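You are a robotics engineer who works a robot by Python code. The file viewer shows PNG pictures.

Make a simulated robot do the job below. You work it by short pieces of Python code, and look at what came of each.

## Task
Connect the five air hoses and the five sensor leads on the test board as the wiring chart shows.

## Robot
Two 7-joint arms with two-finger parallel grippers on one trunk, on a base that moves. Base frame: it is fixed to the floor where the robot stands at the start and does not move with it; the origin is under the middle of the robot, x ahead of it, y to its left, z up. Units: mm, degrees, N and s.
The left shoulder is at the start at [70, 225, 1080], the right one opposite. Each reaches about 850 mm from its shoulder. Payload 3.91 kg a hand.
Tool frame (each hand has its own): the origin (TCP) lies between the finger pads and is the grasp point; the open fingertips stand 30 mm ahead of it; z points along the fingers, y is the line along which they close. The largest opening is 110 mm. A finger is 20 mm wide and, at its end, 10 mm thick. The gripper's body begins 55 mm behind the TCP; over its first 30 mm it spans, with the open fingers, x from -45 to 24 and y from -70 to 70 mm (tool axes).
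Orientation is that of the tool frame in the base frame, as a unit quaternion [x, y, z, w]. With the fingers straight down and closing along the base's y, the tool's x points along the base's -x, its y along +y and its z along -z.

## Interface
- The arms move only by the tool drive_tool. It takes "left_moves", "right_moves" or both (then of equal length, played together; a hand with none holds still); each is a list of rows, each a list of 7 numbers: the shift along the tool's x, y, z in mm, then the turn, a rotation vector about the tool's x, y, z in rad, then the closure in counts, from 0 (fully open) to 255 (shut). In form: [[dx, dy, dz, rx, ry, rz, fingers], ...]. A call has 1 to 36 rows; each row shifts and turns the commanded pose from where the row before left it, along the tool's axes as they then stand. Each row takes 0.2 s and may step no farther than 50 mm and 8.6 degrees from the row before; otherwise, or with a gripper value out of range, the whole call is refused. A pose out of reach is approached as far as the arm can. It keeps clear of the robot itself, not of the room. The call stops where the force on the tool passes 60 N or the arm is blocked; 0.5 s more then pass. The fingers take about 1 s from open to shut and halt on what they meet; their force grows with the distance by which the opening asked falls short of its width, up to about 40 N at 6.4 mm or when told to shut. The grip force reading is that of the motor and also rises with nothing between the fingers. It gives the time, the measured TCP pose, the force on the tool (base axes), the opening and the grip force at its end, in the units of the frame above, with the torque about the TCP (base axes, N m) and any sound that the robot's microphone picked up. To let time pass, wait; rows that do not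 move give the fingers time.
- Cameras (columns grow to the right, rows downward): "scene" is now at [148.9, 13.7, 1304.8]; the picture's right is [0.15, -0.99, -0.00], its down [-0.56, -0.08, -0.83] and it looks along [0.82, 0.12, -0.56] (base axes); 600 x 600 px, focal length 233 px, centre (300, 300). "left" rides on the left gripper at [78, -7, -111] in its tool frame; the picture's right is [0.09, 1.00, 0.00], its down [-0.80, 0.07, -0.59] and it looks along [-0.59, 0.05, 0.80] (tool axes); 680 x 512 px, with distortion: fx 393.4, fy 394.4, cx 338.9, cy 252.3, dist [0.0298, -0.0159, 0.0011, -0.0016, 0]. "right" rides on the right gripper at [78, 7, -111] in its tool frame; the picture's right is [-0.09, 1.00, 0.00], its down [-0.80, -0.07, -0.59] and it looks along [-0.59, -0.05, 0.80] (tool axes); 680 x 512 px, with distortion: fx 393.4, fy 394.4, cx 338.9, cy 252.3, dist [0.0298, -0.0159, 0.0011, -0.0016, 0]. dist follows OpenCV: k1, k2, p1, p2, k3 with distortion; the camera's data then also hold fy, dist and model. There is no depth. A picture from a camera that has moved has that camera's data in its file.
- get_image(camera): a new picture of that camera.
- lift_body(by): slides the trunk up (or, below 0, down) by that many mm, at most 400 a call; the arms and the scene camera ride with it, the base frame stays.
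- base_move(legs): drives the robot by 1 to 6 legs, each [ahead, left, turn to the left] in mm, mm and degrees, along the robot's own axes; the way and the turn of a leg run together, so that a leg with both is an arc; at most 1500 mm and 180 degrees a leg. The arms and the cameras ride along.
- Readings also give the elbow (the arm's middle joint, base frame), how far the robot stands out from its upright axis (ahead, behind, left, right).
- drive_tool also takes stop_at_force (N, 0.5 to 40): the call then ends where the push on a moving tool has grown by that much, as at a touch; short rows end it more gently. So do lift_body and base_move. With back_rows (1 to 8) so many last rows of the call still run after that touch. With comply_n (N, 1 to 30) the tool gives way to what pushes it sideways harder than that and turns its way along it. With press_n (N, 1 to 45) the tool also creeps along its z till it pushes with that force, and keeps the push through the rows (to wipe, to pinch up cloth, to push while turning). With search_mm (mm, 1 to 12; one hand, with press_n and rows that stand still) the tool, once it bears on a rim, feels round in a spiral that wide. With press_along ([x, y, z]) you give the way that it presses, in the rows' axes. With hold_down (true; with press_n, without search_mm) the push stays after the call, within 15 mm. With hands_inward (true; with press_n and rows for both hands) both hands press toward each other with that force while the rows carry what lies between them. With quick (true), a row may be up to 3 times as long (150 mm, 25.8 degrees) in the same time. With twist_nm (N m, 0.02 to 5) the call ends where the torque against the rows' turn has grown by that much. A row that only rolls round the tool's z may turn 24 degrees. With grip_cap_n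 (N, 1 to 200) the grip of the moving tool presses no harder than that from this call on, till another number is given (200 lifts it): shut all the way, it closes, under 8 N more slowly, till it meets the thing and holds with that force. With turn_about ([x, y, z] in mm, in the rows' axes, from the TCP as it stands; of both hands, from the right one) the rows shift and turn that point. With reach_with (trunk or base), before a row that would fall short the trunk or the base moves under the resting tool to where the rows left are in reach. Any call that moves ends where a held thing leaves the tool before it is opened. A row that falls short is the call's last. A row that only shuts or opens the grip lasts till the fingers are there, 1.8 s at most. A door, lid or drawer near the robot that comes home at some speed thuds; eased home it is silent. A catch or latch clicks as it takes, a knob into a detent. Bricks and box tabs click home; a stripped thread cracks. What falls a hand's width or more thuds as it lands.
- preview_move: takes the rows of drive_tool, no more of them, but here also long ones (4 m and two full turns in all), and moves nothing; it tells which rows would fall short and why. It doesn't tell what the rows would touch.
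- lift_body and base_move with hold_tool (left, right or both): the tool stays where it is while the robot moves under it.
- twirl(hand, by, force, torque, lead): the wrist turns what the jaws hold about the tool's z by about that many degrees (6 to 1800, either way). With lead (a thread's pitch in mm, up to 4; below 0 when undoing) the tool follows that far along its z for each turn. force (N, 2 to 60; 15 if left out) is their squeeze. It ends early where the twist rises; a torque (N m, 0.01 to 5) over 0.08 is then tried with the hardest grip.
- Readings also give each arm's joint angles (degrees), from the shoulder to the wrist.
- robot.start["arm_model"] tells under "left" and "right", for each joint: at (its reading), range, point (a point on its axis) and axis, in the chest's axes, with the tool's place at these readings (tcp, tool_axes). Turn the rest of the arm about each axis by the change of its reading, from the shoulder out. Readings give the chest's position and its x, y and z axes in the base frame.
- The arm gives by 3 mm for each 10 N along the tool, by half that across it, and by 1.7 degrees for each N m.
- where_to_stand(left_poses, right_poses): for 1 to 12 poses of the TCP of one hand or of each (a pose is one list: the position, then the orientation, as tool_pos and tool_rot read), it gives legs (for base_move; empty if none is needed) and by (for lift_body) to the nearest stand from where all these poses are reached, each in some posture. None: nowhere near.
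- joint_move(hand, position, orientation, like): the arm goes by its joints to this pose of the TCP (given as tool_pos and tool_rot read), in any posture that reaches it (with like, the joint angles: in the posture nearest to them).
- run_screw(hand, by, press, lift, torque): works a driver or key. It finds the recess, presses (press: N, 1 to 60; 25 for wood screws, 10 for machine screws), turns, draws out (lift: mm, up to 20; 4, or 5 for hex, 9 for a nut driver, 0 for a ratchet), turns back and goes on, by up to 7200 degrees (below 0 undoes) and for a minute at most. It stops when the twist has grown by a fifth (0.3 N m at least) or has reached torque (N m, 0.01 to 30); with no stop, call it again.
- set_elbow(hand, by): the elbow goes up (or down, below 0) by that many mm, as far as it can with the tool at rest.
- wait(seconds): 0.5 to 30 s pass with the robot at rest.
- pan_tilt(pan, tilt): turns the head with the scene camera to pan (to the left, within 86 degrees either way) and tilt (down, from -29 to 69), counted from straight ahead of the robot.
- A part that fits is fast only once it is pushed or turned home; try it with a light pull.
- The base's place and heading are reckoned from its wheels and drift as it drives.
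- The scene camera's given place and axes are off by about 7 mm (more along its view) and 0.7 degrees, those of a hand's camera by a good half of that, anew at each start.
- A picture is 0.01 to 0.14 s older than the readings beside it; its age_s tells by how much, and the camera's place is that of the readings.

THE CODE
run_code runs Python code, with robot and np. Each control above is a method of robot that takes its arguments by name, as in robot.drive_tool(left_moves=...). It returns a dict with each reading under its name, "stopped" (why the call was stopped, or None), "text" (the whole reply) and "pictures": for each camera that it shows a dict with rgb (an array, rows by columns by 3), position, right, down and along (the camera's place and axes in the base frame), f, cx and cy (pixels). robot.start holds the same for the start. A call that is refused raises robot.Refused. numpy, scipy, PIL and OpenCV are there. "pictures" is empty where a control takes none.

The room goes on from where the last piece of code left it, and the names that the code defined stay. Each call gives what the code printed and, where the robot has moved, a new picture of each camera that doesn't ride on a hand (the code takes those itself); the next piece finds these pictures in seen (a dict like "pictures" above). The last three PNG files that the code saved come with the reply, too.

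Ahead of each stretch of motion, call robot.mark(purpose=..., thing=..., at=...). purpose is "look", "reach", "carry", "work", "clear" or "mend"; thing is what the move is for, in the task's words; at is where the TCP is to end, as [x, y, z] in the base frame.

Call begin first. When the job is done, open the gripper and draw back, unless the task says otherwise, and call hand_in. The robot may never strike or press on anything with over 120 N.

Request:
begin()

```text
The code runs in /workdir/runs/start0.
clock: 0.0
left_tool_pos: [479.3, 183.5, 1062.2]
left_tool_rot: [0.0, 1.0, -0.001, -0.001]
left_ft_force: [0.6, -0.6, -0.5]
left_wrist_torque: [0.0, 0.04, -0.02]
left_width: 110.1
left_gripper_force: 0.1
left_joint angles: [148.4, 26.7, -128.5, 93.2, -83.8, 49.2, 141.3]
left_elbow: [223.4, 346.3, 1308.4]
right_tool_pos: [394.5, -204.0, 1058.2]
right_tool_rot: [0.0, 1.0, 0.0, -0.001]
right_ft_force: [0.6, -0.5, -0.1]
right_wrist_torque: [0.02, 0.04, 0.0]
right_width: 109.9
right_gripper_force: 0.0
right_joint angles: [159.1, 39.1, -127.4, 114.3, -83.8, 49.7, 150.2]
right_elbow: [167.4, -401.0, 1301.8]
trunk travel left (down, up): [-575.0, 365.0]
robot x, y, heading: [-1.2, 3.7, 0.2]
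stands out: [531.0, 265.0, 425.0, 479.0]
chest position: [4.1, -1.9, 1078.8]
chest axes: [[1.0, 0.0, -0.0035], [0.0, 1.0, 0.0002], [0.0035, -0.0002, 1.0]]
head pan, tilt: [8.4, 34.2]
at 0 s; pictures: scene
```

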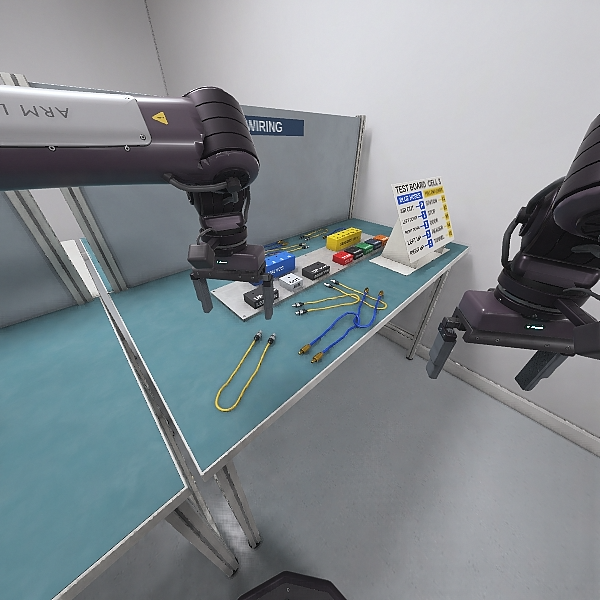

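```python
from PIL import Image
import json
print(robot.start.keys())
for k,v in robot.start.items():
    if k not in('pictures','text'): print(k, v)
def save(p,name,scale=1,box=None):
    im=Image.fromarray(np.asarray(p['rgb']).astype(np.uint8))
    if box: im=im.crop(box)
    if scale!=1: im=im.resize((int(im.width*scale),int(im.height*scale)),Image.LANCZOS)
    im.save(name)
P={}
for c in ['scene','left','right']:
    r=robot.get_image(camera=c)
    P[c]=r['pictures'][c]
    print(c,{k:v for k,v in P[c].items() if k!='rgb'})
save(P['scene'],'s.png',3,(180,150,500,430))
save(P['left'],'l.png');save(P['right'],'r.png')
```

```text
dict_keys(['stopped', 'text', 'clock', 'left_tool_pos', 'left_tool_rot', 'left_ft_force', 'left_wrist_torque', 'left_width', 'left_gripper_force', 'left_joint angles', 'left_elbow', 'right_tool_pos', 'right_tool_rot', 'right_ft_force', 'right_wrist_torque', 'right_width', 'right_gripper_force', 'right_joint angles', 'right_elbow', 'trunk travel left (down, up)', 'robot x, y, heading', 'stands out', 'chest position', 'chest axes', 'head pan, tilt', 'pictures', 'arm_model'])
stopped None
clock 0.0
left_tool_pos [479.3, 183.5, 1062.2]
left_tool_rot [0.0, 1.0, -0.001, -0.001]
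left_ft_force [0.6, -0.6, -0.5]
left_wrist_torque [0.0, 0.04, -0.02]
left_width 110.1
left_gripper_force 0.1
left_joint angles [148.4, 26.7, -128.5, 93.2, -83.8, 49.2, 141.3]
left_elbow [223.4, 346.3, 1308.4]
right_tool_pos [394.5, -204.0, 1058.2]
right_tool_rot [0.0, 1.0, 0.0, -0.001]
right_ft_force [0.6, -0.5, -0.1]
right_wrist_torque [0.02, 0.04, 0.0]
right_width 109.9
right_gripper_force 0.0
right_joint angles [159.1, 39.1, -127.4, 114.3, -83.8, 49.7, 150.2]
right_elbow [167.4, -401.0, 1301.8]
trunk travel left (down, up) [-575.0, 365.0]
robot x, y, heading [-1.2, 3.7, 0.2]
stands out [531.0, 265.0, 425.0, 479.0]
chest position [4.1, -1.9, 1078.8]
chest axes [[1.0, 0.0, -0.0035], [0.0, 1.0, 0.0002], [0.0035, -0.0002, 1.0]]
head pan, tilt [8.4, 34.2]
arm_model {'left': {'at': [148.39, 26.67, -128.45, 93.25, -83.75, 49.21, 141.31], 'range': [[-66.0, 170.0], [-23.0, 147.0], [-147.0, 147.0], [2.0, 144.0], [-84.0, 84.0], [-115.0, 115.0], [-172.0, 172.0]], 'point': [[66.2, 155.2, 0.4], [66.2, 225.2, 0.4], [108.1, 265.6, 69.0], [220.2, 345.9, 228.7], [425.9, 147.7, 224.8], [470.5, 183.2, 176.0], [470.8, 183.2, 121.0]], 'axis': [[0.0, -1.0, 0.0002], [-0.8535, 0.0001, 0.5211], [-0.4657, -0.449, -0.7626], [0.5229, 0.5556, -0.6464], [-0.5054, -0.4086, -0.76], [-0.6254, 0.7803, -0.0036], [-0.0058, 0.0, 1.0]], 'slides': [False, False, False, False, False, False, False], 'tcp': [471.6, 183.2, -14.0], 'tool_axes': [[-1.0, -0.0004, -0.0058], [-0.0004, 1.0, 0.0], [0.0058, 0.0, -1.0]]}, 'right': {'at': [159.13, 39.13, -127.42, 114.31, -83.8, 49.74, 150.2], 'range': [[-66.0, 170.0], [-23.0, 147.0], [-147.0, 147.0], [2.0, 144.0], [-84.0, 84.0], [-115.0, 115.0], [-172.0, 172.0]], 'point': [[66.2, -154.8, 0.5], [66.2, -224.8, 0.5], [90.8, -281.5, 65.8], [163.2, -401.7, 223.3], [335.8, -174.1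, 219.6], [385.7, -202.6, 171.4], [386.0, -202.6, 116.4]], 'axis': [[0.0, -1.0, 0.0002], [0.9357, -0.0001, -0.3529], [0.2737, -0.6309, 0.7259], [-0.6078, 0.4715, 0.639], [0.5564, -0.3213, 0.7663], [0.4976, 0.8674, 0.0024], [0.0055, -0.0004, -1.0]], 'slides': [False, False, False, False, False, False, False], 'tcp': [386.8, -202.7, -18.6], 'tool_axes': [[-1.0, 0.0007, -0.0055], [0.0007, 1.0, -0.0004], [0.0055, -0.0004, -1.0]]}}
scene {'position': array([ 148.9,   13.7, 1304.8]), 'right': array([ 1.469e-01, -9.891e-01, -7.000e-04]), 'down': array([-0.5589, -0.0824, -0.8251]), 'along': array([ 0.8161,  0.1216, -0.565 ]), 'f': 232.7, 'cx': 300.0, 'cy': 300.0, 'age_s': 0.04}
left {'position': array([ 400.5,  175.8, 1174.6]), 'right': array([-0.0874,  0.9962,  0.002 ]), 'down': array([0.8019, 0.0691, 0.5934]), 'along': array([ 0.591 ,  0.0534, -0.8049]), 'f': 393.4, 'cx': 338.9, 'cy': 252.3, 'fy': 394.4, 'dist': array([ 0.0298, -0.0159,  0.0011, -0.0016,  0.    ]), 'model': 'radial', 'age_s': 0.03}
right {'position': array([ 317.7, -196.1, 1171.2]), 'right': array([8.910e-02, 9.961e-01, 4.000e-04]), 'down': array([ 0.802, -0.072,  0.593]), 'along': array([ 0.5907, -0.0526, -0.8052]), 'f': 393.4, 'cx': 338.9, 'cy': 252.3, 'fy': 394.4, 'dist': array([ 0.0298, -0.0159,  0.0011, -0.0016,  0.    ]), 'model': 'radial', 'age_s': 0.031}
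at 0 s; pictures: s.png, l.png, r.png
```

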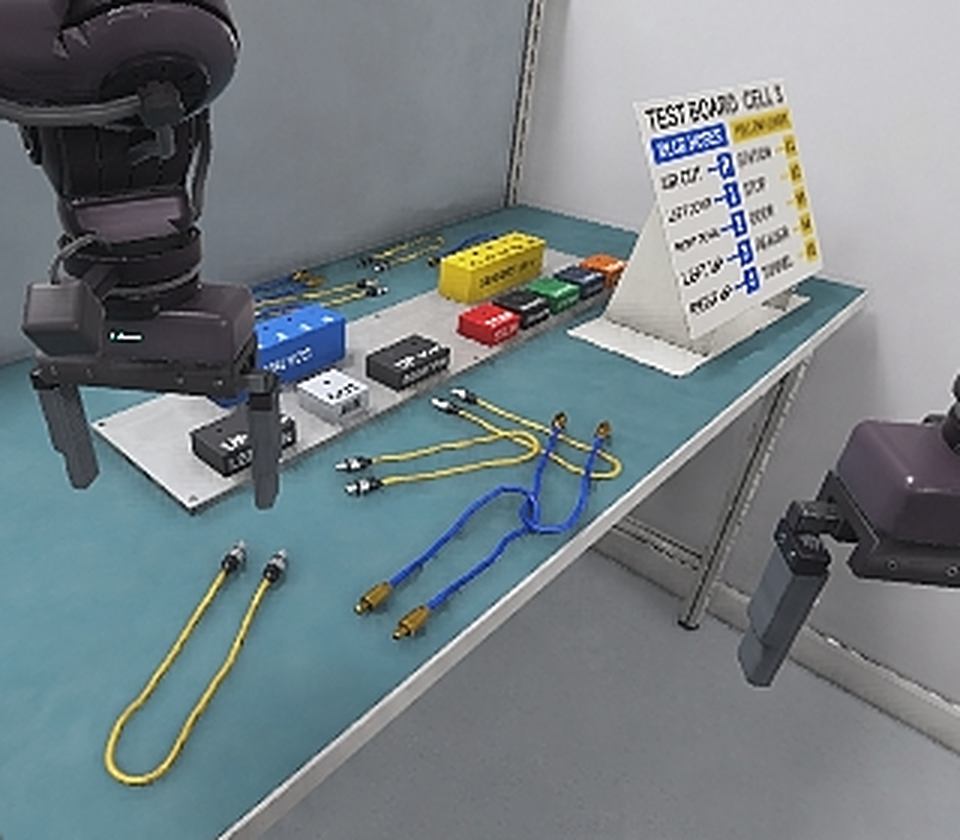

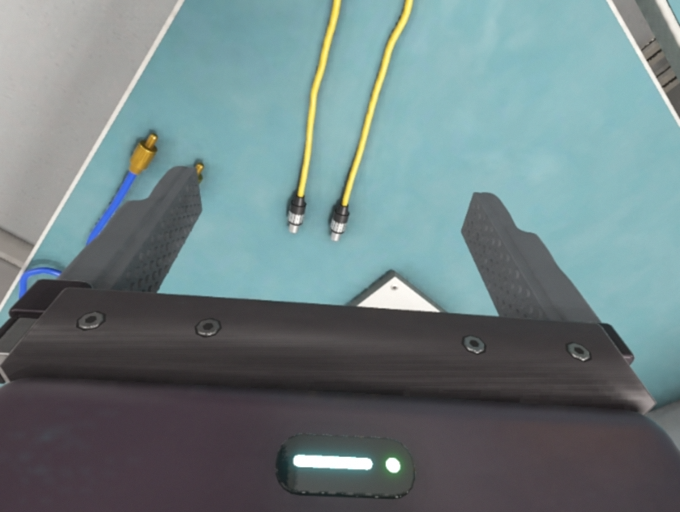

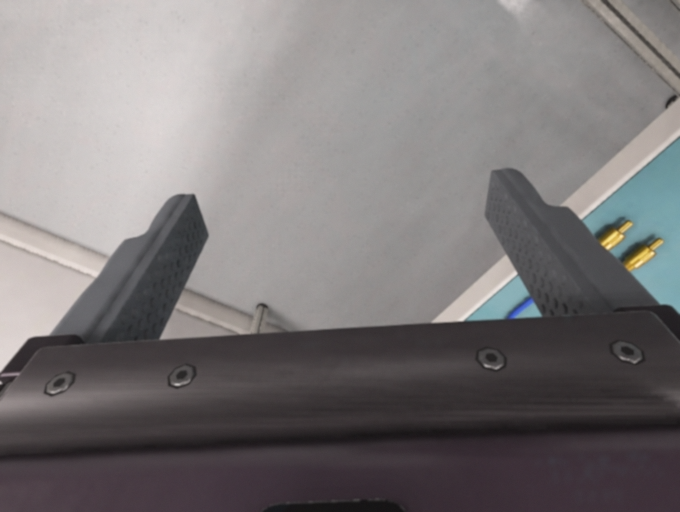

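```python
import cv2
from scipy.spatial.transform import Rotation as Rot
np.set_printoptions(precision=2,suppress=True,linewidth=160)
def Kof(p):
    return np.array([[p['f'],0,p['cx']],[0,p.get('fy',p['f']),p['cy']],[0,0,1.]])
def Rof(p):
    return np.array([p['right'],p['down'],p['along']],float)
def ray(p,u,v):
    if 'dist' in p:
        n=cv2.undistortPoints(np.array([[[u,v]]],float),Kof(p),np.array(p['dist'],float))[0,0]
    else:
        n=[(u-p['cx'])/p['f'],(v-p['cy'])/p['f']]
    d=Rof(p).T@np.array([n[0],n[1],1.])
    return np.array(p['position'],float),d/np.linalg.norm(d)
def onz(p,u,v,z):
    o,d=ray(p,u,v); return o+d*(z-o[2])/d[2]
def proj(p,X):
    X=np.atleast_2d(np.array(X,float))
    c=(X-np.array(p['position']))@Rof(p).T
    uv,_=cv2.projectPoints(c,np.zeros(3),np.zeros(3),Kof(p),np.array(p.get('dist',np.zeros(5)),float))
    return uv[:,0,:].squeeze()
def tri(*obs):
    A=np.zeros((3,3));b=np.zeros(3)
    rs=[ray(*o) for o in obs]
    for o,d in rs:
        M=np.eye(3)-np.outer(d,d);A+=M;b+=M@o
    X=np.linalg.solve(A,b)
    return X,[round(float(np.linalg.norm(np.cross(X-o,d))),1) for o,d in rs]
S=P['scene'];L=P['left'];R=P['right']
print(tri((S,180+235/3,150+557/3),(L,340,219)))
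print(tri((S,180+276/3,150+567/3),(L,296,210)))
print(tri((S,180+193/3,150+510/3),(L,392,272)))
print(tri((S,180+410/3,150+625/3),(L,145,154),(R,612,237)))
print(tri((S,180+376/3,150+597/3),(R,640,255)))
```

```text
(array([584.95, 192.36, 875.2 ]), [1.6, 1.6])
(array([579.76, 153.35, 873.68]), [1.2, 1.2])
(array([634.36, 247.21, 882.92]), [0.9, 0.9])
(array([538.85,  32.  , 871.2 ]), [3.5, 0.5, 3.2])
(array([559.36,  61.48, 875.87]), [2.2, 2.2])
at 0 s; pictures: none, as the robot has not moved
```

```python
ZT=866
def ortho(p,x0,x1,y0,y1,z,res=1.0,frame=None):
    # image: up = +x, left = +y
    xs=np.arange(x1,x0,-res); ys=np.arange(y1,y0,-res)
    X,Y=np.meshgrid(xs,ys,indexing='ij')
    Pw=np.stack([X,Y,np.full_like(X,z)],-1).reshape(-1,3)
    if frame is not None:
        Pw=Pw@frame[0].T+frame[1]
    c=(Pw-np.array(p['position']))@Rof(p).T
    bad=c[:,2]<20
    c[bad,2]=20
    x=c[:,0]/c[:,2];y=c[:,1]/c[:,2]
    if 'dist' in p:
        k1,k2,p1,p2,k3=p['dist'];r2=x*x+y*y
        bad|=r2>1.6
        f=1+k1*r2+k2*r2*r2
        x,y=x*f+2*p1*x*y+p2*(r2+2*x*x),y*f+p1*(r2+2*y*y)+2*p2*x*y
    u=(x*p['f']+p['cx']);v=(y*p.get('fy',p['f'])+p['cy'])
    u[bad]=-10
    return cv2.remap(np.asarray(p['rgb']).astype(np.uint8),u.reshape(X.shape).astype(np.float32),v.reshape(X.shape).astype(np.float32),cv2.INTER_CUBIC)
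for n,uv in dict(fl=(203,473),fr=(469,246),back=(352,219),bl=(211,291),bf=(244,320),ch1=(407,275),ch2=(369,261),ch3=(449,250),lb=(110,293)).items():
    print(n,onz(S,*uv,ZT))
Image.fromarray(ortho(S,200,1900,-800,800,ZT,1.8)).save('o.png')
```

```text
fl [275.29 189.74 866.  ]
fr [1383.62 -663.93  866.  ]
back [1796.24  -97.99  866.  ]
bl [792.52 428.01 866.  ]
bf [654.63 257.03 866.  ]
ch1 [1017.61 -284.88  866.  ]
ch2 [1128.75 -148.57  866.  ]
ch3 [1313.56 -544.78  866.  ]
lb [728.67 771.33 866.  ]
at 0 s; pictures: o.png
```

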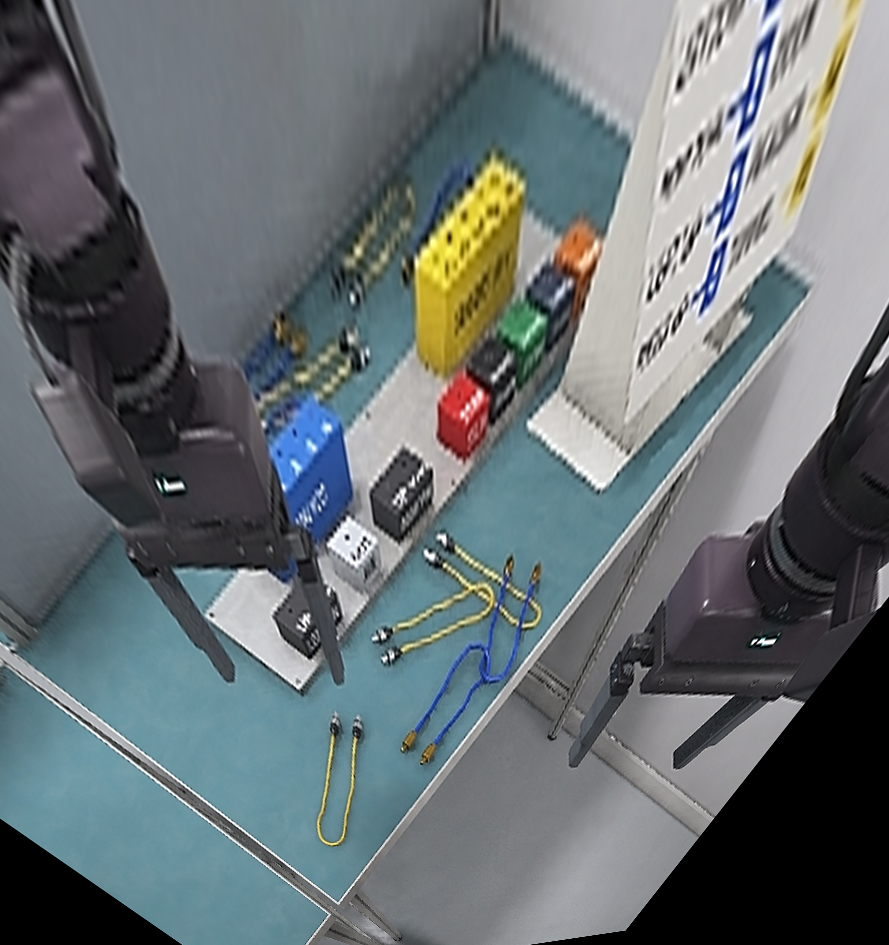

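```python
def legto(cur,tgt):
    h=np.radians(cur[2]);th=np.radians(tgt[2]-cur[2])
    D=np.array(tgt[:2])-np.array(cur[:2])
    a=-h-th/2
    v=np.array([[np.cos(a),-np.sin(a)],[np.sin(a),np.cos(a)]])@D
    if abs(th)>1e-4: v*= (th/2)/np.sin(th/2)
    return [float(v[0]),float(v[1]),float(np.degrees(th))]
U=np.array([0.792,-0.610]);W=np.array([0.610,0.792]);O=np.array([275.3,189.7])
t=O+540*U-300*W
leg=legto([-1.2,3.7,0.2],[t[0],t[1],52.4]);print(t,leg)
lp=t+479*W-183*U
robot.mark(purpose="reach",thing="test board",at=[float(lp[0]),float(lp[1]),1062])
r=robot.base_move(legs=[leg]);print(r['text'])
r=robot.pan_tilt(pan=0,tilt=42);print(r['text'])
```

```text
[ 519.98 -377.3 ] [308.99692033447224, -592.7703233522266, 52.199999999999996]
clock: 3.8
left_tool_pos: [672.9, 110.5, 1062.8]
left_tool_rot: [-0.438, 0.899, 0.0, -0.001]
left_ft_force: [-0.7, -0.1, -0.5]
left_wrist_torque: [0.01, -0.04, 0.04]
left_width: 110.1
left_gripper_force: 0.2
left_joint angles: [148.4, 26.6, -128.4, 93.2, -83.9, 49.3, 141.3]
left_elbow: [387.2, 11.0, 1307.0]
right_tool_pos: [922.6, -195.5, 1059.1]
right_tool_rot: [-0.436, 0.9, 0.0, -0.001]
right_ft_force: [-0.9, 0.6, -0.5]
right_wrist_torque: [-0.02, -0.02, -0.03]
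right_width: 109.9
right_gripper_force: 0.1
right_joint angles: [159.2, 39.2, -127.4, 114.3, -83.9, 49.8, 150.2]
right_elbow: [942.6, -496.8, 1304.1]
trunk travel left (down, up): [-575.0, 365.0]
robot x, y, heading: [518.2, -377.7, 51.8]
stands out: [531.0, 265.0, 426.0, 479.0]
chest position: [522.7, -375.6, 1080.7]
chest axes: [[0.619, 0.7854, -0.003], [-0.7854, 0.619, -0.0006], [0.0014, 0.0027, 1.0]]
head pan, tilt: [8.5, 34.2]
cut short: leg 1
clock: 4.9
left_tool_pos: [673.1, 109.9, 1063.2]
left_tool_rot: [-0.438, 0.899, 0.0, -0.001]
left_ft_force: [1.1, 0.0, 0.4]
left_wrist_torque: [0.0, 0.0, -0.02]
left_width: 110.1
left_gripper_force: 0.0
left_joint angles: [148.4, 26.6, -128.5, 93.2, -83.8, 49.3, 141.2]
left_elbow: [385.4, 15.0, 1309.4]
right_tool_pos: [924.4, -194.4, 1057.4]
right_tool_rot: [-0.436, 0.9, 0.0, -0.001]
right_ft_force: [-0.2, -0.9, -0.2]
right_wrist_torque: [-0.01, 0.01, -0.01]
right_width: 109.9
right_gripper_force: 0.0
right_joint angles: [159.1, 39.1, -127.4, 114.3, -83.8, 49.8, 150.1]
right_elbow: [940.1, -495.6, 1302.3]
trunk travel left (down, up): [-575.0, 365.0]
robot x, y, heading: [518.3, -377.8, 51.8]
stands out: [532.0, 265.0, 424.0, 479.0]
chest position: [523.3, -376.5, 1080.2]
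chest axes: [[0.619, 0.7854, -0.0035], [-0.7854, 0.619, 0.0002], [0.0023, 0.0026, 1.0]]
head pan, tilt: [0.0, 41.9]
at 5 s; pictures: scene
```

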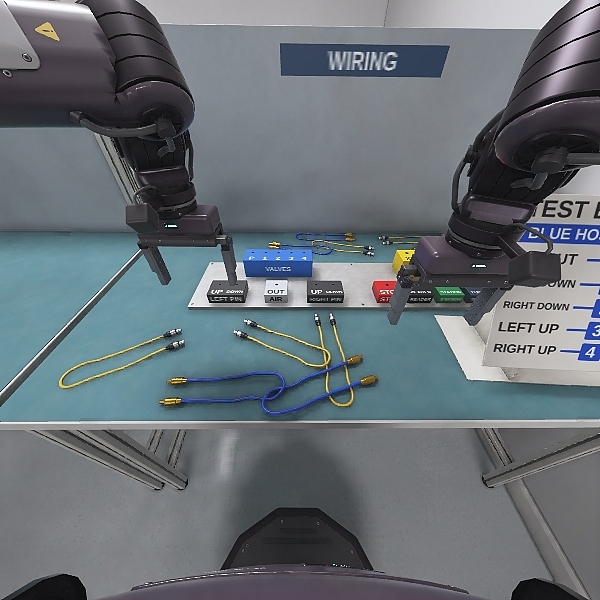

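```python
def snap(c):
    r=robot.get_image(camera=c); return r['pictures'][c]
P1={c:snap(c) for c in ['scene','left','right']}
save(P1['scene'],'s.png',4,(150,220,450,430))
save(P1['left'],'l.png',1.5);save(P1['right'],'r.png',1.5)
```

```text
at 5 s; pictures: s.png, l.png, r.png
```

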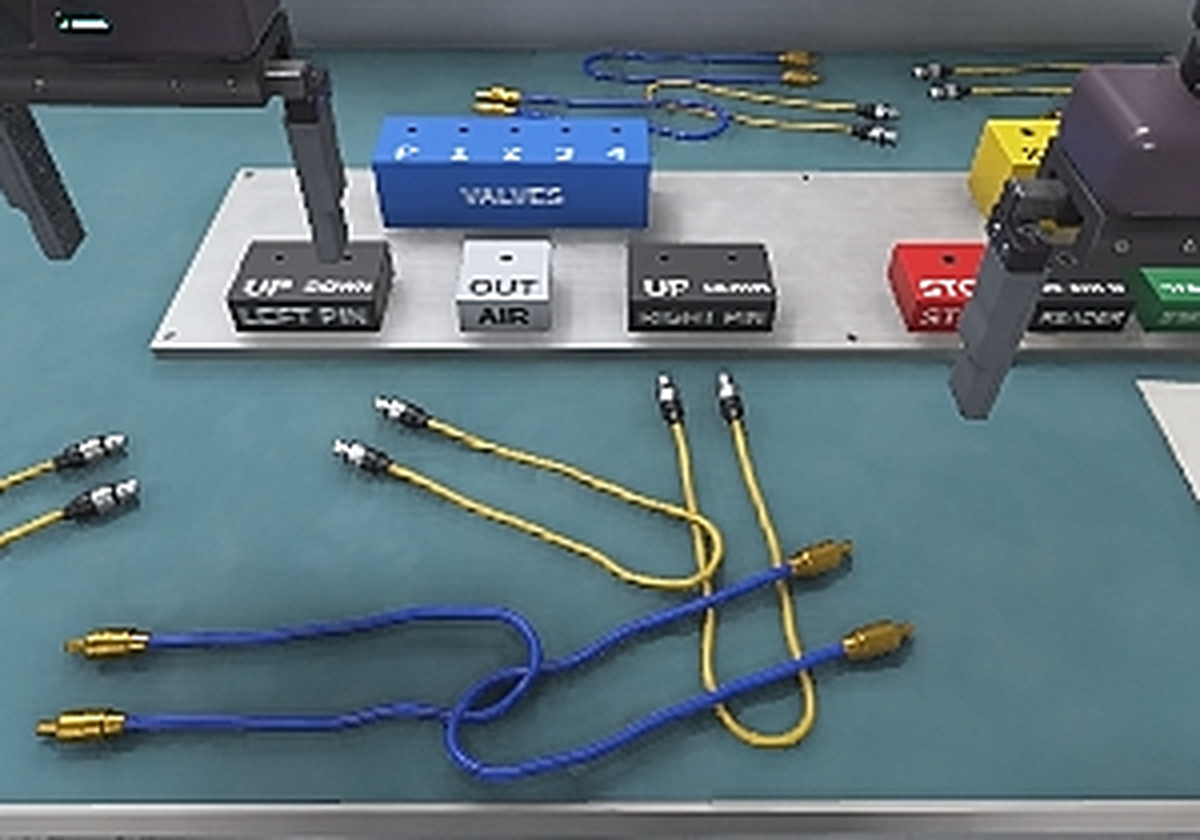

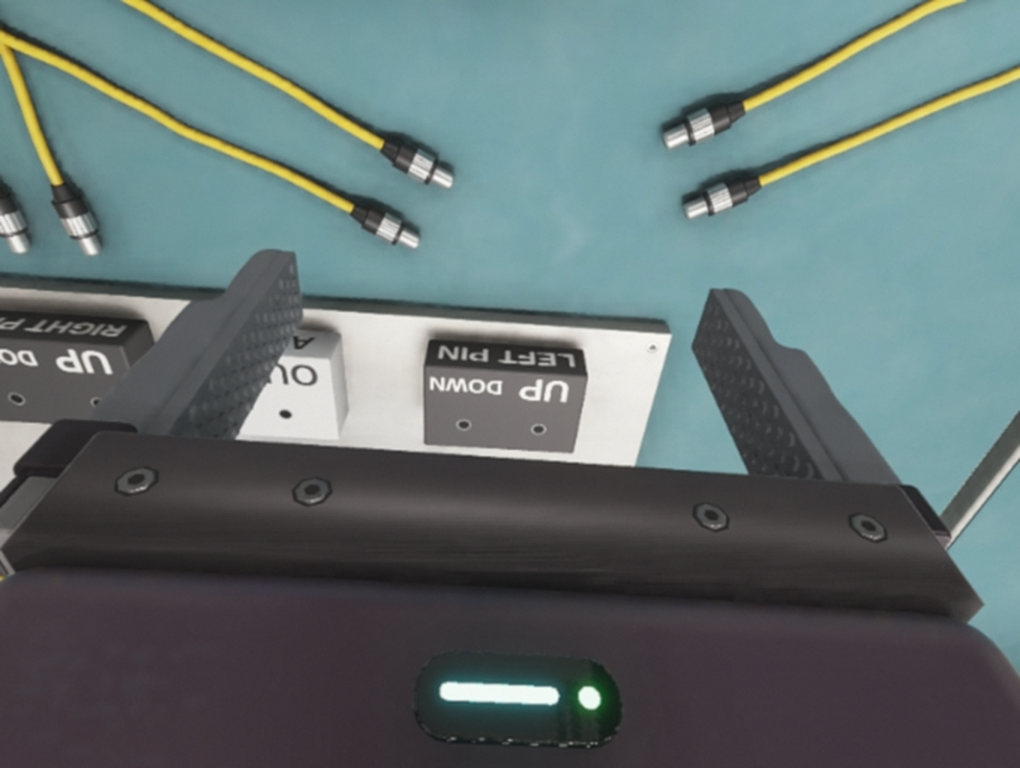

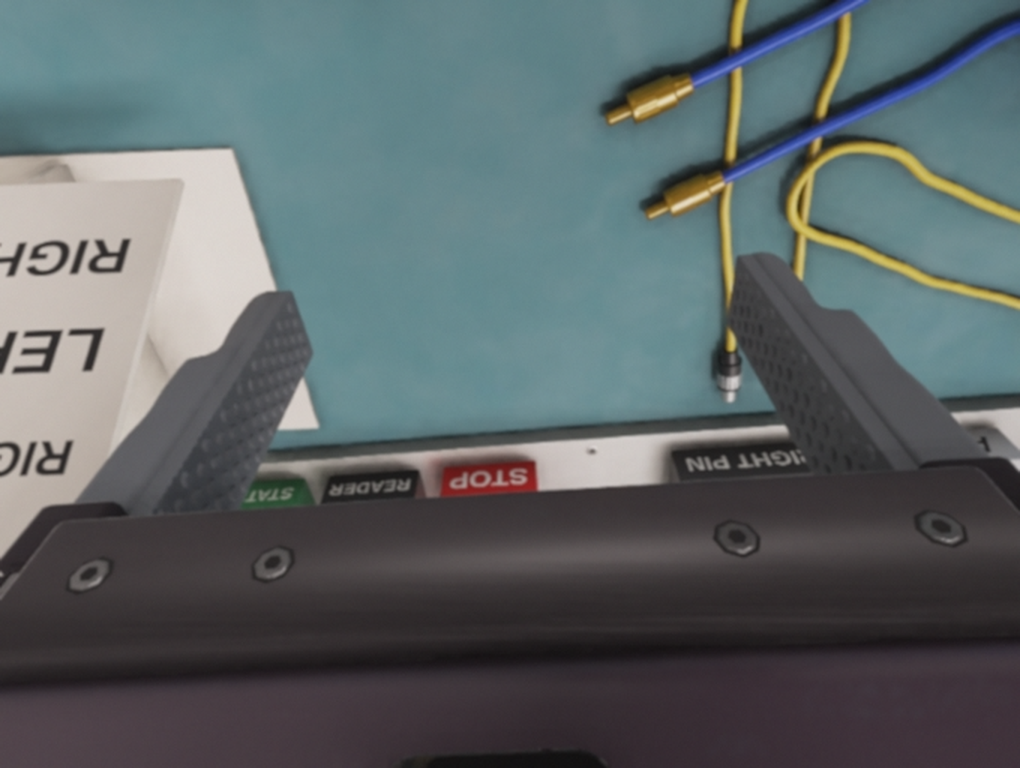

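```python
import time
S,L,R=P1['scene'],P1['left'],P1['right']
def grid(p,name,box,scale,step=10):
    im=Image.fromarray(np.asarray(p['rgb']).astype(np.uint8)).crop(box)
    a=np.array(im.resize((int(im.width*scale),int(im.height*scale)),Image.BICUBIC))
    for u in range((box[0]//step+1)*step,box[2],step):
        x=int((u+.5-box[0])*scale);cv2.line(a,(x,0),(x,8),(255,0,0),1);cv2.putText(a,str(u),(x-12,20),0,0.4,(255,0,0),1)
    for v in range((box[1]//step+1)*step,box[3],step):
        y=int((v+.5-box[1])*scale);cv2.line(a,(0,y),(8,y),(255,0,0),1);cv2.putText(a,str(v),(10,y+4),0,0.4,(255,0,0),1)
    Image.fromarray(a).save(name)
grid(L,'a.png',(230,50,520,320),4,20)
grid(S,'b.png',(180,225,360,320),7)
save(P['scene'],'c.png',9,(385,170,465,275))
```

```text
at 5 s; pictures: a.png, b.png, c.png
```

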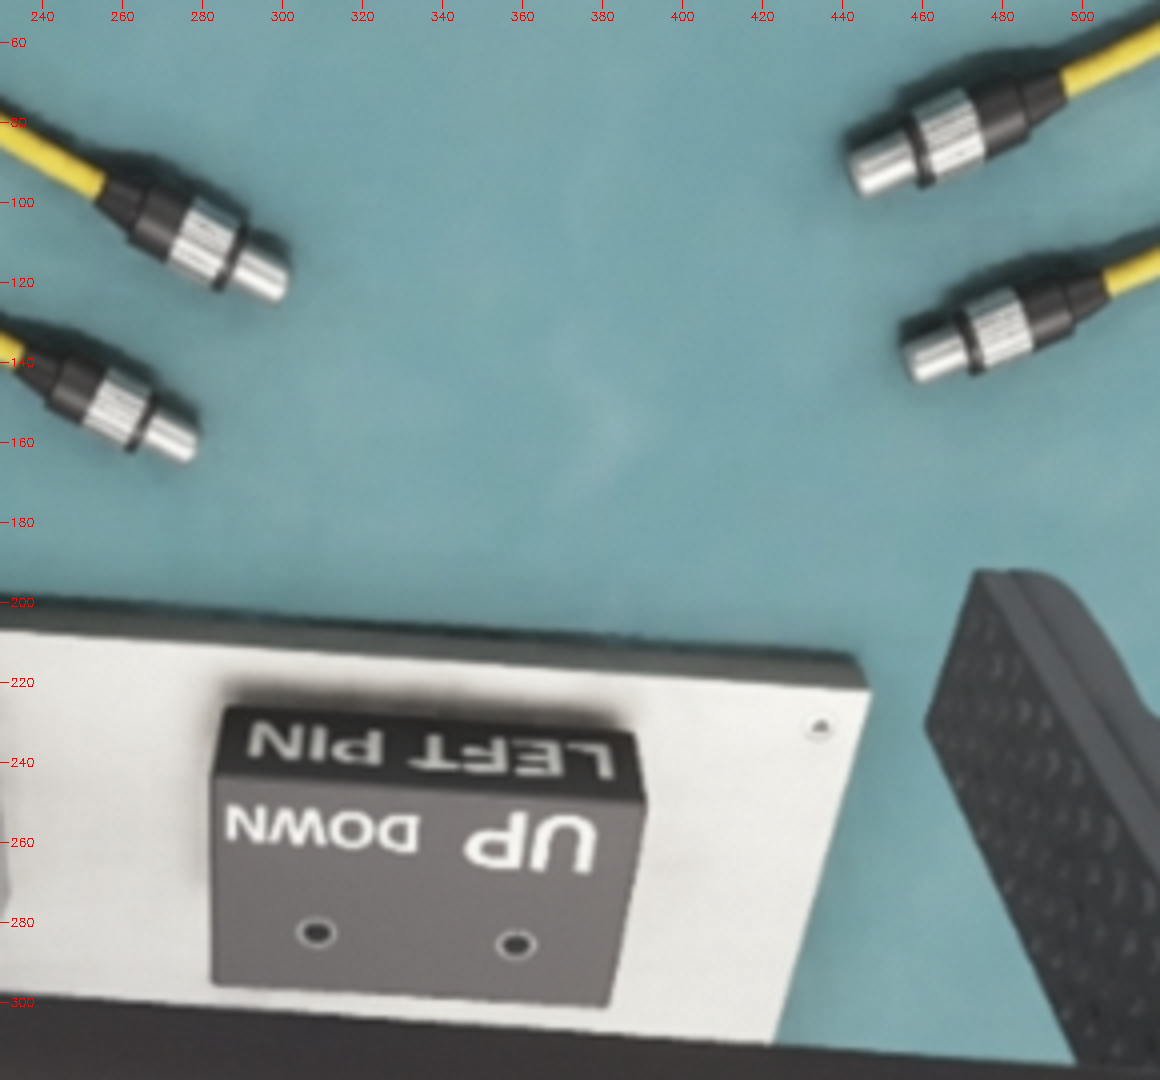

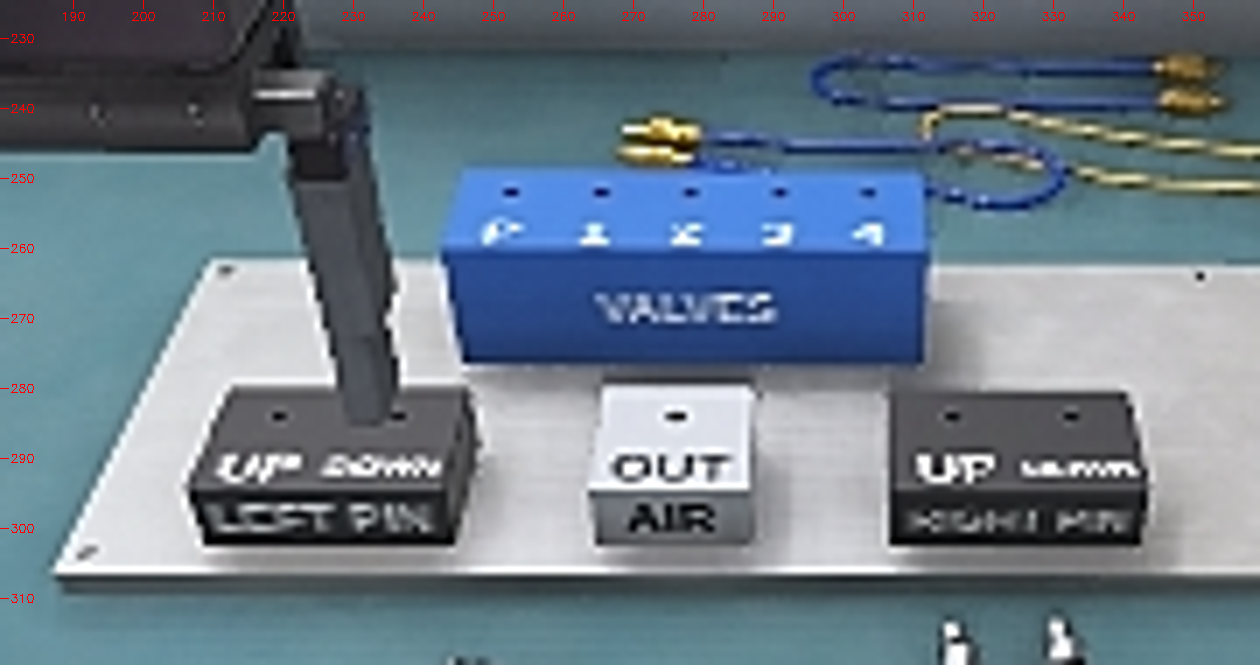

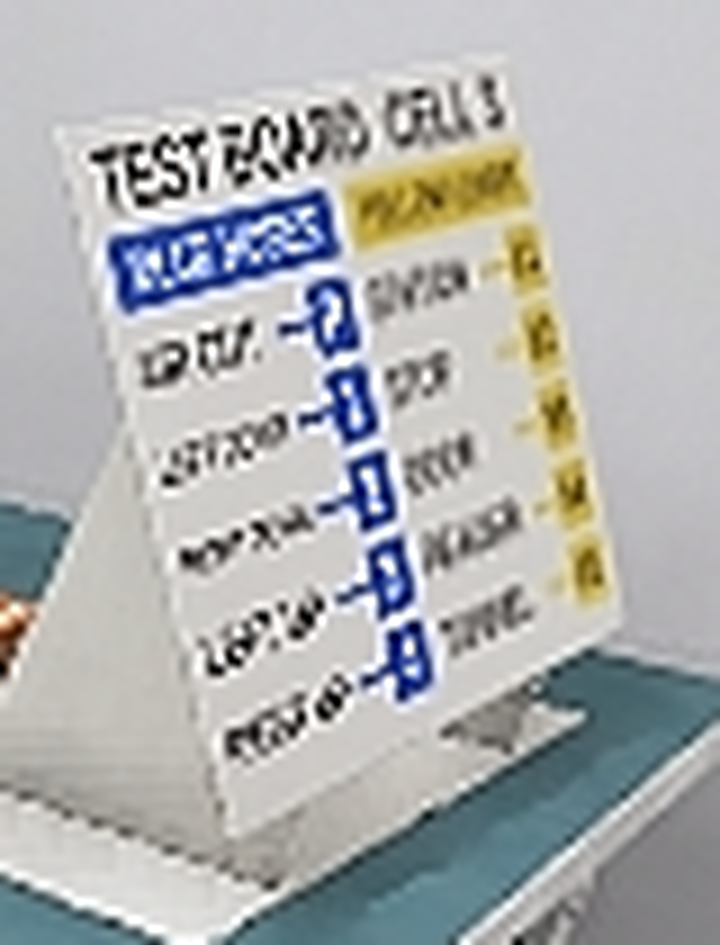

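```python
def g(box,sc,x,y): return (box[0]+x/sc-.5,box[1]+y/sc-.5)
A=lambda x,y:g((230,50),4,x,y)
B=lambda x,y:g((180,225),7,x,y)
# scene principal point might be 299.5 in pixel-centre coords
pairs=dict(LU=(A(516,944),B(279,415)),LD=(A(317,932),B(397,415)),
 tfl=(A(647,804),B(188,488)),tbl=(A(610,1007),B(232,386)),tfr=(A(212,775),B(462,489)),tbr=(A(212,985),B(470,387)),
 bfl=(A(634,733),B(203,545)),bfr=(A(226,707),B(456,545)),board=(A(871,690),B(52,574)),screw=(A(820,726),B(87,552)),
 AO=((285.5/1.5-.5,414/1.5-.5),B(676,415)),RU=((97/1.5-.5,402/1.5-.5),B(952,416)),RD=((17/1.5-.5,399/1.5-.5),B(1071,416)))
T={}
for k,(a,b) in pairs.items():
    T[k],e=tri((L,*a),(S,*b));print(k,T[k],e)
d=T['RD']-T['LU'];print(np.degrees(np.arctan2(d[1],d[0])))
e1=onz(S,20,421.5,866);e2=onz(S,580,420,866);d=e2-e1;print(e1,e2,np.degrees(np.arctan2(d[1],d[0])))
e1=onz(S,*B(52,574),876);e2=onz(S,*B(1250,575),876);d=e2-e1;print(e1,e2,np.degrees(np.arctan2(d[1],d[0])))
```

```text
LU [742.28 245.7  912.86] [0.5, 0.5]
LD [777.82 220.25 911.12] [0.6, 0.6]
tfl [700.2  229.6  910.36] [0.1, 0.1]
tbl [735.11 274.   912.51] [1.1, 1.1]
tfr [781.   182.44 896.24] [2.4, 2.4]
tbr [809.28 222.43 907.88] [1.0, 1.0]
bfl [699.3  229.45 883.88] [0.8, 0.8]
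bfr [774.33 177.93 877.54] [0.1, 0.1]
board [650.65 247.65 884.24] [1.3, 1.3]
screw [663.9  248.13 886.95] [0.8, 0.8]
AO [863.52 160.11 905.98] [1.1, 1.1]
RU [947.03  95.18 905.  ] [1.0, 1.0]
RD [985.59  69.31 902.42] [0.8, 0.8]
-35.94033272127469
[327.26 158.89 866.  ] [1092.19 -440.76  866.  ] -38.09365738778354
[650.15 257.99 876.  ] [997.64 -16.59 876.  ] -38.31592227467462
at 5 s; pictures: none, as the robot has not moved
```

```python
def mkframe(o,h):
    return (Rot.from_euler('z',h,degrees=True).as_matrix(),np.array([o[0],o[1],0.]))
FB=mkframe((650.5,252),51.8)
def toB(X): return (np.array(X,float)-FB[1])@FB[0]
def toW(X): return np.array(X,float)@FB[0].T+FB[1]
def omap(p,x0,x1,y0,y1,z,res,name=None,step=50,frame=None):
    a=ortho(p,x0,x1,y0,y1,z,res,frame or FB).copy()
    for x in range(int(np.ceil(x0/step))*step,int(x1),step):
        r=int((x1-x)/res);cv2.line(a,(0,r),(10,r),(255,0,0),1);cv2.putText(a,str(x),(12,r+4),0,0.4,(255,0,0),1)
        for y in range(int(np.ceil(y0/step))*step,int(y1),step):
            cv2.circle(a,(int((y1-y)/res),r),1,(255,0,0),-1)
    for y in range(int(np.ceil(y0/step))*step,int(y1),step):
        c=int((y1-y)/res);cv2.line(a,(c,0),(c,10),(255,0,0),1);cv2.putText(a,str(y),(c-15,22),0,0.4,(255,0,0),1)
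    if name: Image.fromarray(a).save(name)
    return a
omap(S,-320,450,-1100,300,874,1.0,'a.png')
for k in T: print(k,toB(T[k]))
print(toB([518.3,-377.8,0]))
```

```text
LU [ 51.81 -76.03 912.86]
LD [  53.78 -119.69  911.12]
tfl [ 13.13 -52.91 910.36]
tbl [ 69.61 -52.89 912.51]
tfr [  26.04 -145.57  896.24]
tbr [  74.96 -143.06  907.88]
bfl [ 12.45 -52.3  883.88]
bfr [  18.37 -143.12  877.54]
board [ -3.33  -2.81 884.24]
screw [  5.25 -12.93 886.95]
AO [  59.53 -224.23  905.98]
RU [  60.14 -330.01  905.  ]
RD [  63.66 -376.31  902.42]
[-576.69 -285.58    0.  ]
at 5 s; pictures: a.png
```

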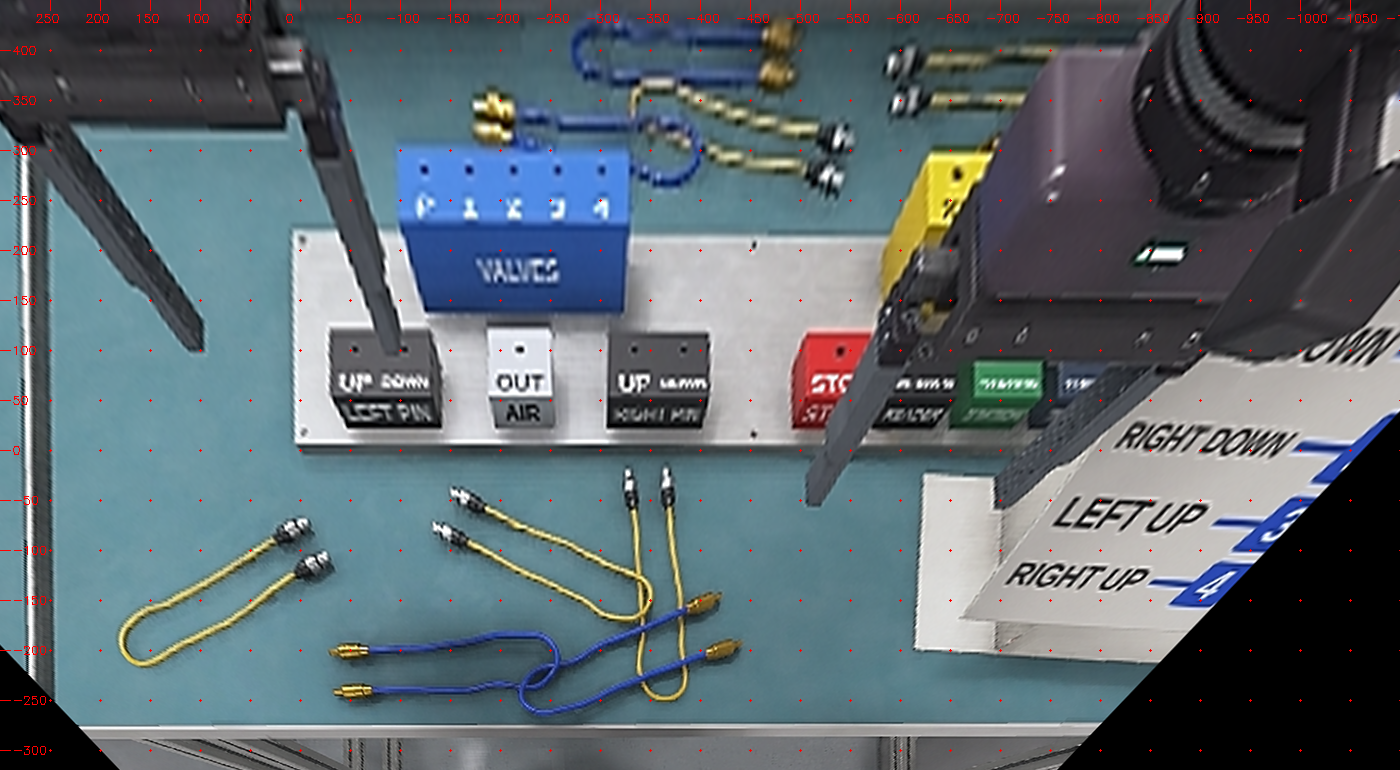

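```python
AM=robot.start['arm_model']
def rotm(ax,a):
    x,y,z=ax;c=np.cos(a);s=np.sin(a);C=1-c
    return np.array([[c+x*x*C,x*y*C-z*s,x*z*C+y*s],[y*x*C+z*s,c+y*y*C,y*z*C-x*s],[z*x*C-y*s,z*y*C+x*s,c+z*z*C]])
ARM={}
for h in AM:
    m=AM[h];ax=np.array(m['axis']);ax/=np.linalg.norm(ax,axis=1)[:,None]
    ARM[h]=dict(at=np.array(m['at']),rng=np.array(m['range']),pt=np.array(m['point']),ax=ax,tcp=np.array(m['tcp']),R=Rot.from_matrix(np.array(m['tool_axes']).T).as_matrix())
def fk(h,q):
    m=ARM[h];Rm=np.eye(3);t=np.zeros(3);pts=[];axs=[]
    for i in range(7):
        p=Rm@m['pt'][i]+t;a=Rm@m['ax'][i];pts.append(p);axs.append(a)
        Ri=rotm(a,np.radians(q[i]-m['at'][i]));Rm=Ri@Rm;t=Ri@(t-p)+p
    return Rm@m['tcp']+t,Rm@m['R'],np.array(pts),np.array(axs)
def ik(h,p,Rt,q0,it=60,center=0.0):
    m=ARM[h];q=np.array(q0,float);lo=m['rng'][:,0]+1;hi=m['rng'][:,1]-1
    for k in range(it):
        x,Rm,pts,axs=fk(h,q)
        e=np.r_[p-x,200*Rot.from_matrix(Rt@Rm.T).as_rotvec()]
        if np.linalg.norm(e)<0.3 and (center==0 or k>15):break
        J=np.vstack([np.cross(axs,x-pts).T,200*axs.T])
        n=np.linalg.norm(e)
        if n>80:e=e*80/n
        free=np.ones(7,bool)
        for _ in range(3):
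            Jf=J*free
            Ji=Jf.T@np.linalg.inv(Jf@Jf.T+100*np.eye(6))
            dq=Ji@e
            if center:
                z=(q-(lo+hi)/2)/((hi-lo)/2);dq+=(np.eye(7)-Ji@Jf)@(-center*z**5*free)
            qn=q+np.degrees(dq);bad=((qn<lo)&(dq<0))|((qn>hi)&(dq>0))
            if not (bad&free).any():break
            free&=~bad
        q=np.clip(qn,lo,hi)
    x,Rm,pts,axs=fk(h,q)
    return q,float(np.linalg.norm(np.r_[p-x,200*Rot.from_matrix(Rt@Rm.T).as_rotvec()])),pts
def toolR(head,tilt,cam,roll=0):
    # fingers point toward heading 'head', 'tilt' deg from straight down; cam=+1 camera on top, -1 below
    hh=np.radians(head);t=np.radians(tilt);a=np.array([np.cos(hh),np.sin(hh),0]);up=np.array([0,0,1.])
    z=a*np.sin(t)-up*np.cos(t);x=cam*(a*np.cos(t)+up*np.sin(t));y=np.cross(z,x)
    M=np.array([x,y,z]).T
    return rotm(a,np.radians(roll))@M
def pose(pB,RB): return list(map(float,toW(pB)))+list(map(float,Rot.from_matrix(FB[0]@RB).as_quat()))
for h in ARM:
    x,Rm,pts,axs=fk(h,ARM[h]['at']);print(np.linalg.norm(pts[3]-pts[1]),np.linalg.norm(pts[5]-pts[3]),np.linalg.norm(x-pts[5]))
    x,Rm,pts,axs=fk(h,[0]*7);print(x,pts,axs)
for nm,kw in dict(H4=dict(left_poses=[pose([375,-470,895],toolR(-90,50,1))]),H3=dict(right_poses=[pose([340,-200,895],toolR(90,50,1))]),H5=dict(right_poses=[pose([280,-700,895],toolR(90,50,1))])).items():
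    try:
        r=robot.where_to_stand(**kw);print(nm,r['text'])
    except Exception as e: print(e)
```

```text
300.6748742412641 303.1479341839558 190.00318418384467
[  69.25  225.09 -849.65] [[  66.2   155.2     0.4 ]
 [  66.21  225.2     0.37]
 [  66.52  225.19  -89.59]
 [  87.27  225.15 -299.56]
 [  68.26  225.14 -584.6 ]
 [  68.56  225.14 -659.64]
 [  68.77  225.12 -714.64]] [[ 0. -1.  0.]
 [ 1. -0.  0.]
 [-0.  0.  1.]
 [-0. -1.  0.]
 [ 1. -0.  0.]
 [-0. -1.  0.]
 [-0.  0.  1.]]
300.57020810452923 303.05225621994634 190.0032104991913
[  69.31 -225.   -849.34] [[  66.2  -154.8     0.5 ]
 [  66.2  -224.8     0.53]
 [  66.54 -224.78  -89.38]
 [  87.28 -224.78 -299.3 ]
 [  68.26 -224.87 -584.34]
 [  68.55 -224.89 -659.34]
 [  68.76 -224.92 -714.34]] [[ 0. -1.  0.]
 [-1. -0. -0.]
 [ 0. -0. -1.]
 [ 0. -1.  0.]
 [-1.  0. -0.]
 [-0. -1.  0.]
 [ 0. -0. -1.]]
H4 legs: [[300.0, -75.0, 0.0], [0.0, 0.0, -15.0]]
by: 0.0
H3 legs: [[300.0, 0.0, 0.0], [0.0, 0.0, 15.0]]
by: 0.0
H5 legs: [[300.0, -150.0, 0.0]]
by: 0.0
at 5 s; pictures: scene
```

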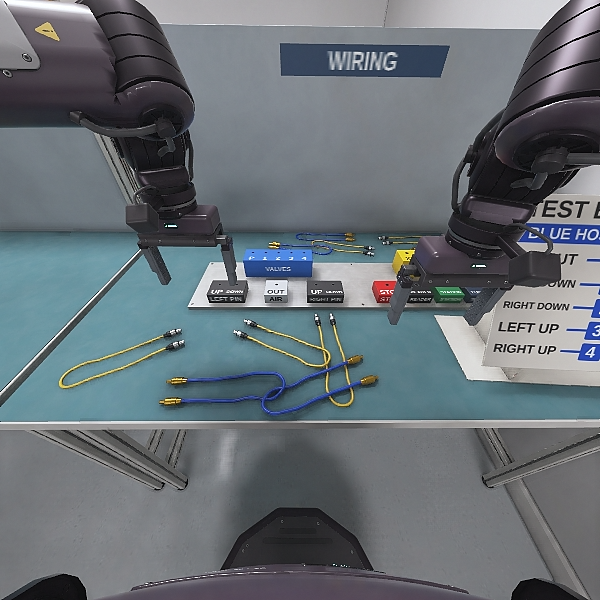

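```python
def crops(items,name,scale=8,half=25,cols=None):
    ims=[]
    for p,(u,v) in items:
        u0,v0=int(round(u))-half,int(round(v))-half
        im=Image.fromarray(np.asarray(p['rgb']).astype(np.uint8)).crop((u0,v0,u0+2*half,v0+2*half))
        a=np.array(im.resize((2*half*scale,)*2,Image.BICUBIC))
        x=int((u-u0+.5)*scale);y=int((v-v0+.5)*scale)
        cv2.drawMarker(a,(x,y),(255,0,0),cv2.MARKER_CROSS,9,1)
        cv2.putText(a,'%.1f,%.1f'%(u,v),(5,14),0,0.5,(255,0,0),1)
        ims.append(a)
    cols=cols or min(4,len(ims))
    while len(ims)%cols: ims.append(np.zeros_like(ims[0]))
    Image.fromarray(np.vstack([np.hstack(ims[i:i+cols]) for i in range(0,len(ims),cols)])).save(name)
def toolpose(r,h): return np.array(r[h+'_tool_pos'],float),Rot.from_quat(r[h+'_tool_rot']).as_matrix()
r=robot.get_image(camera='left');print(r.keys())
CAM0={}
for h,p in (('left',P['left']),('right',P['right'])):
    t,Rt=toolpose(robot.start,h)
    CAM0[h]=dict(p);CAM0[h].update(position=(p['position']-t)@Rt,right=p['right']@Rt,down=p['down']@Rt,along=p['along']@Rt)
    print({k:v for k,v in CAM0[h].items() if k in('position','right','down','along')}, Rof(CAM0[h]).round(4).tolist())
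items=[]
for h in ('left','right'):
    for X in ([10,-55,30],[-10,-55,30],[10,55,30],[-10,55,30]):
        items.append((P1[h],proj(CAM0[h],X)))
crops(items,'a.png',7,22)
```

```text
dict_keys(['stopped', 'text', 'taken', 'pictures'])
{'position': array([  79.02,   -7.92, -112.23]), 'right': array([ 0.09,  1.  , -0.  ]), 'down': array([-0.8 ,  0.07, -0.6 ]), 'along': array([-0.59,  0.06,  0.8 ])} [[0.0874, 0.9962, -0.0038], [-0.8007, 0.0679, -0.5951], [-0.5926, 0.055, 0.8036]]
{'position': array([  77.03,    7.9 , -112.85]), 'right': array([-0.09,  1.  , -0.  ]), 'down': array([-0.8 , -0.07, -0.59]), 'along': array([-0.59, -0.05,  0.8 ])} [[-0.0891, 0.9961, -0.0006], [-0.8008, -0.072, -0.5946], [-0.5923, -0.0526, 0.804]]
at 5 s; pictures: a.png
```

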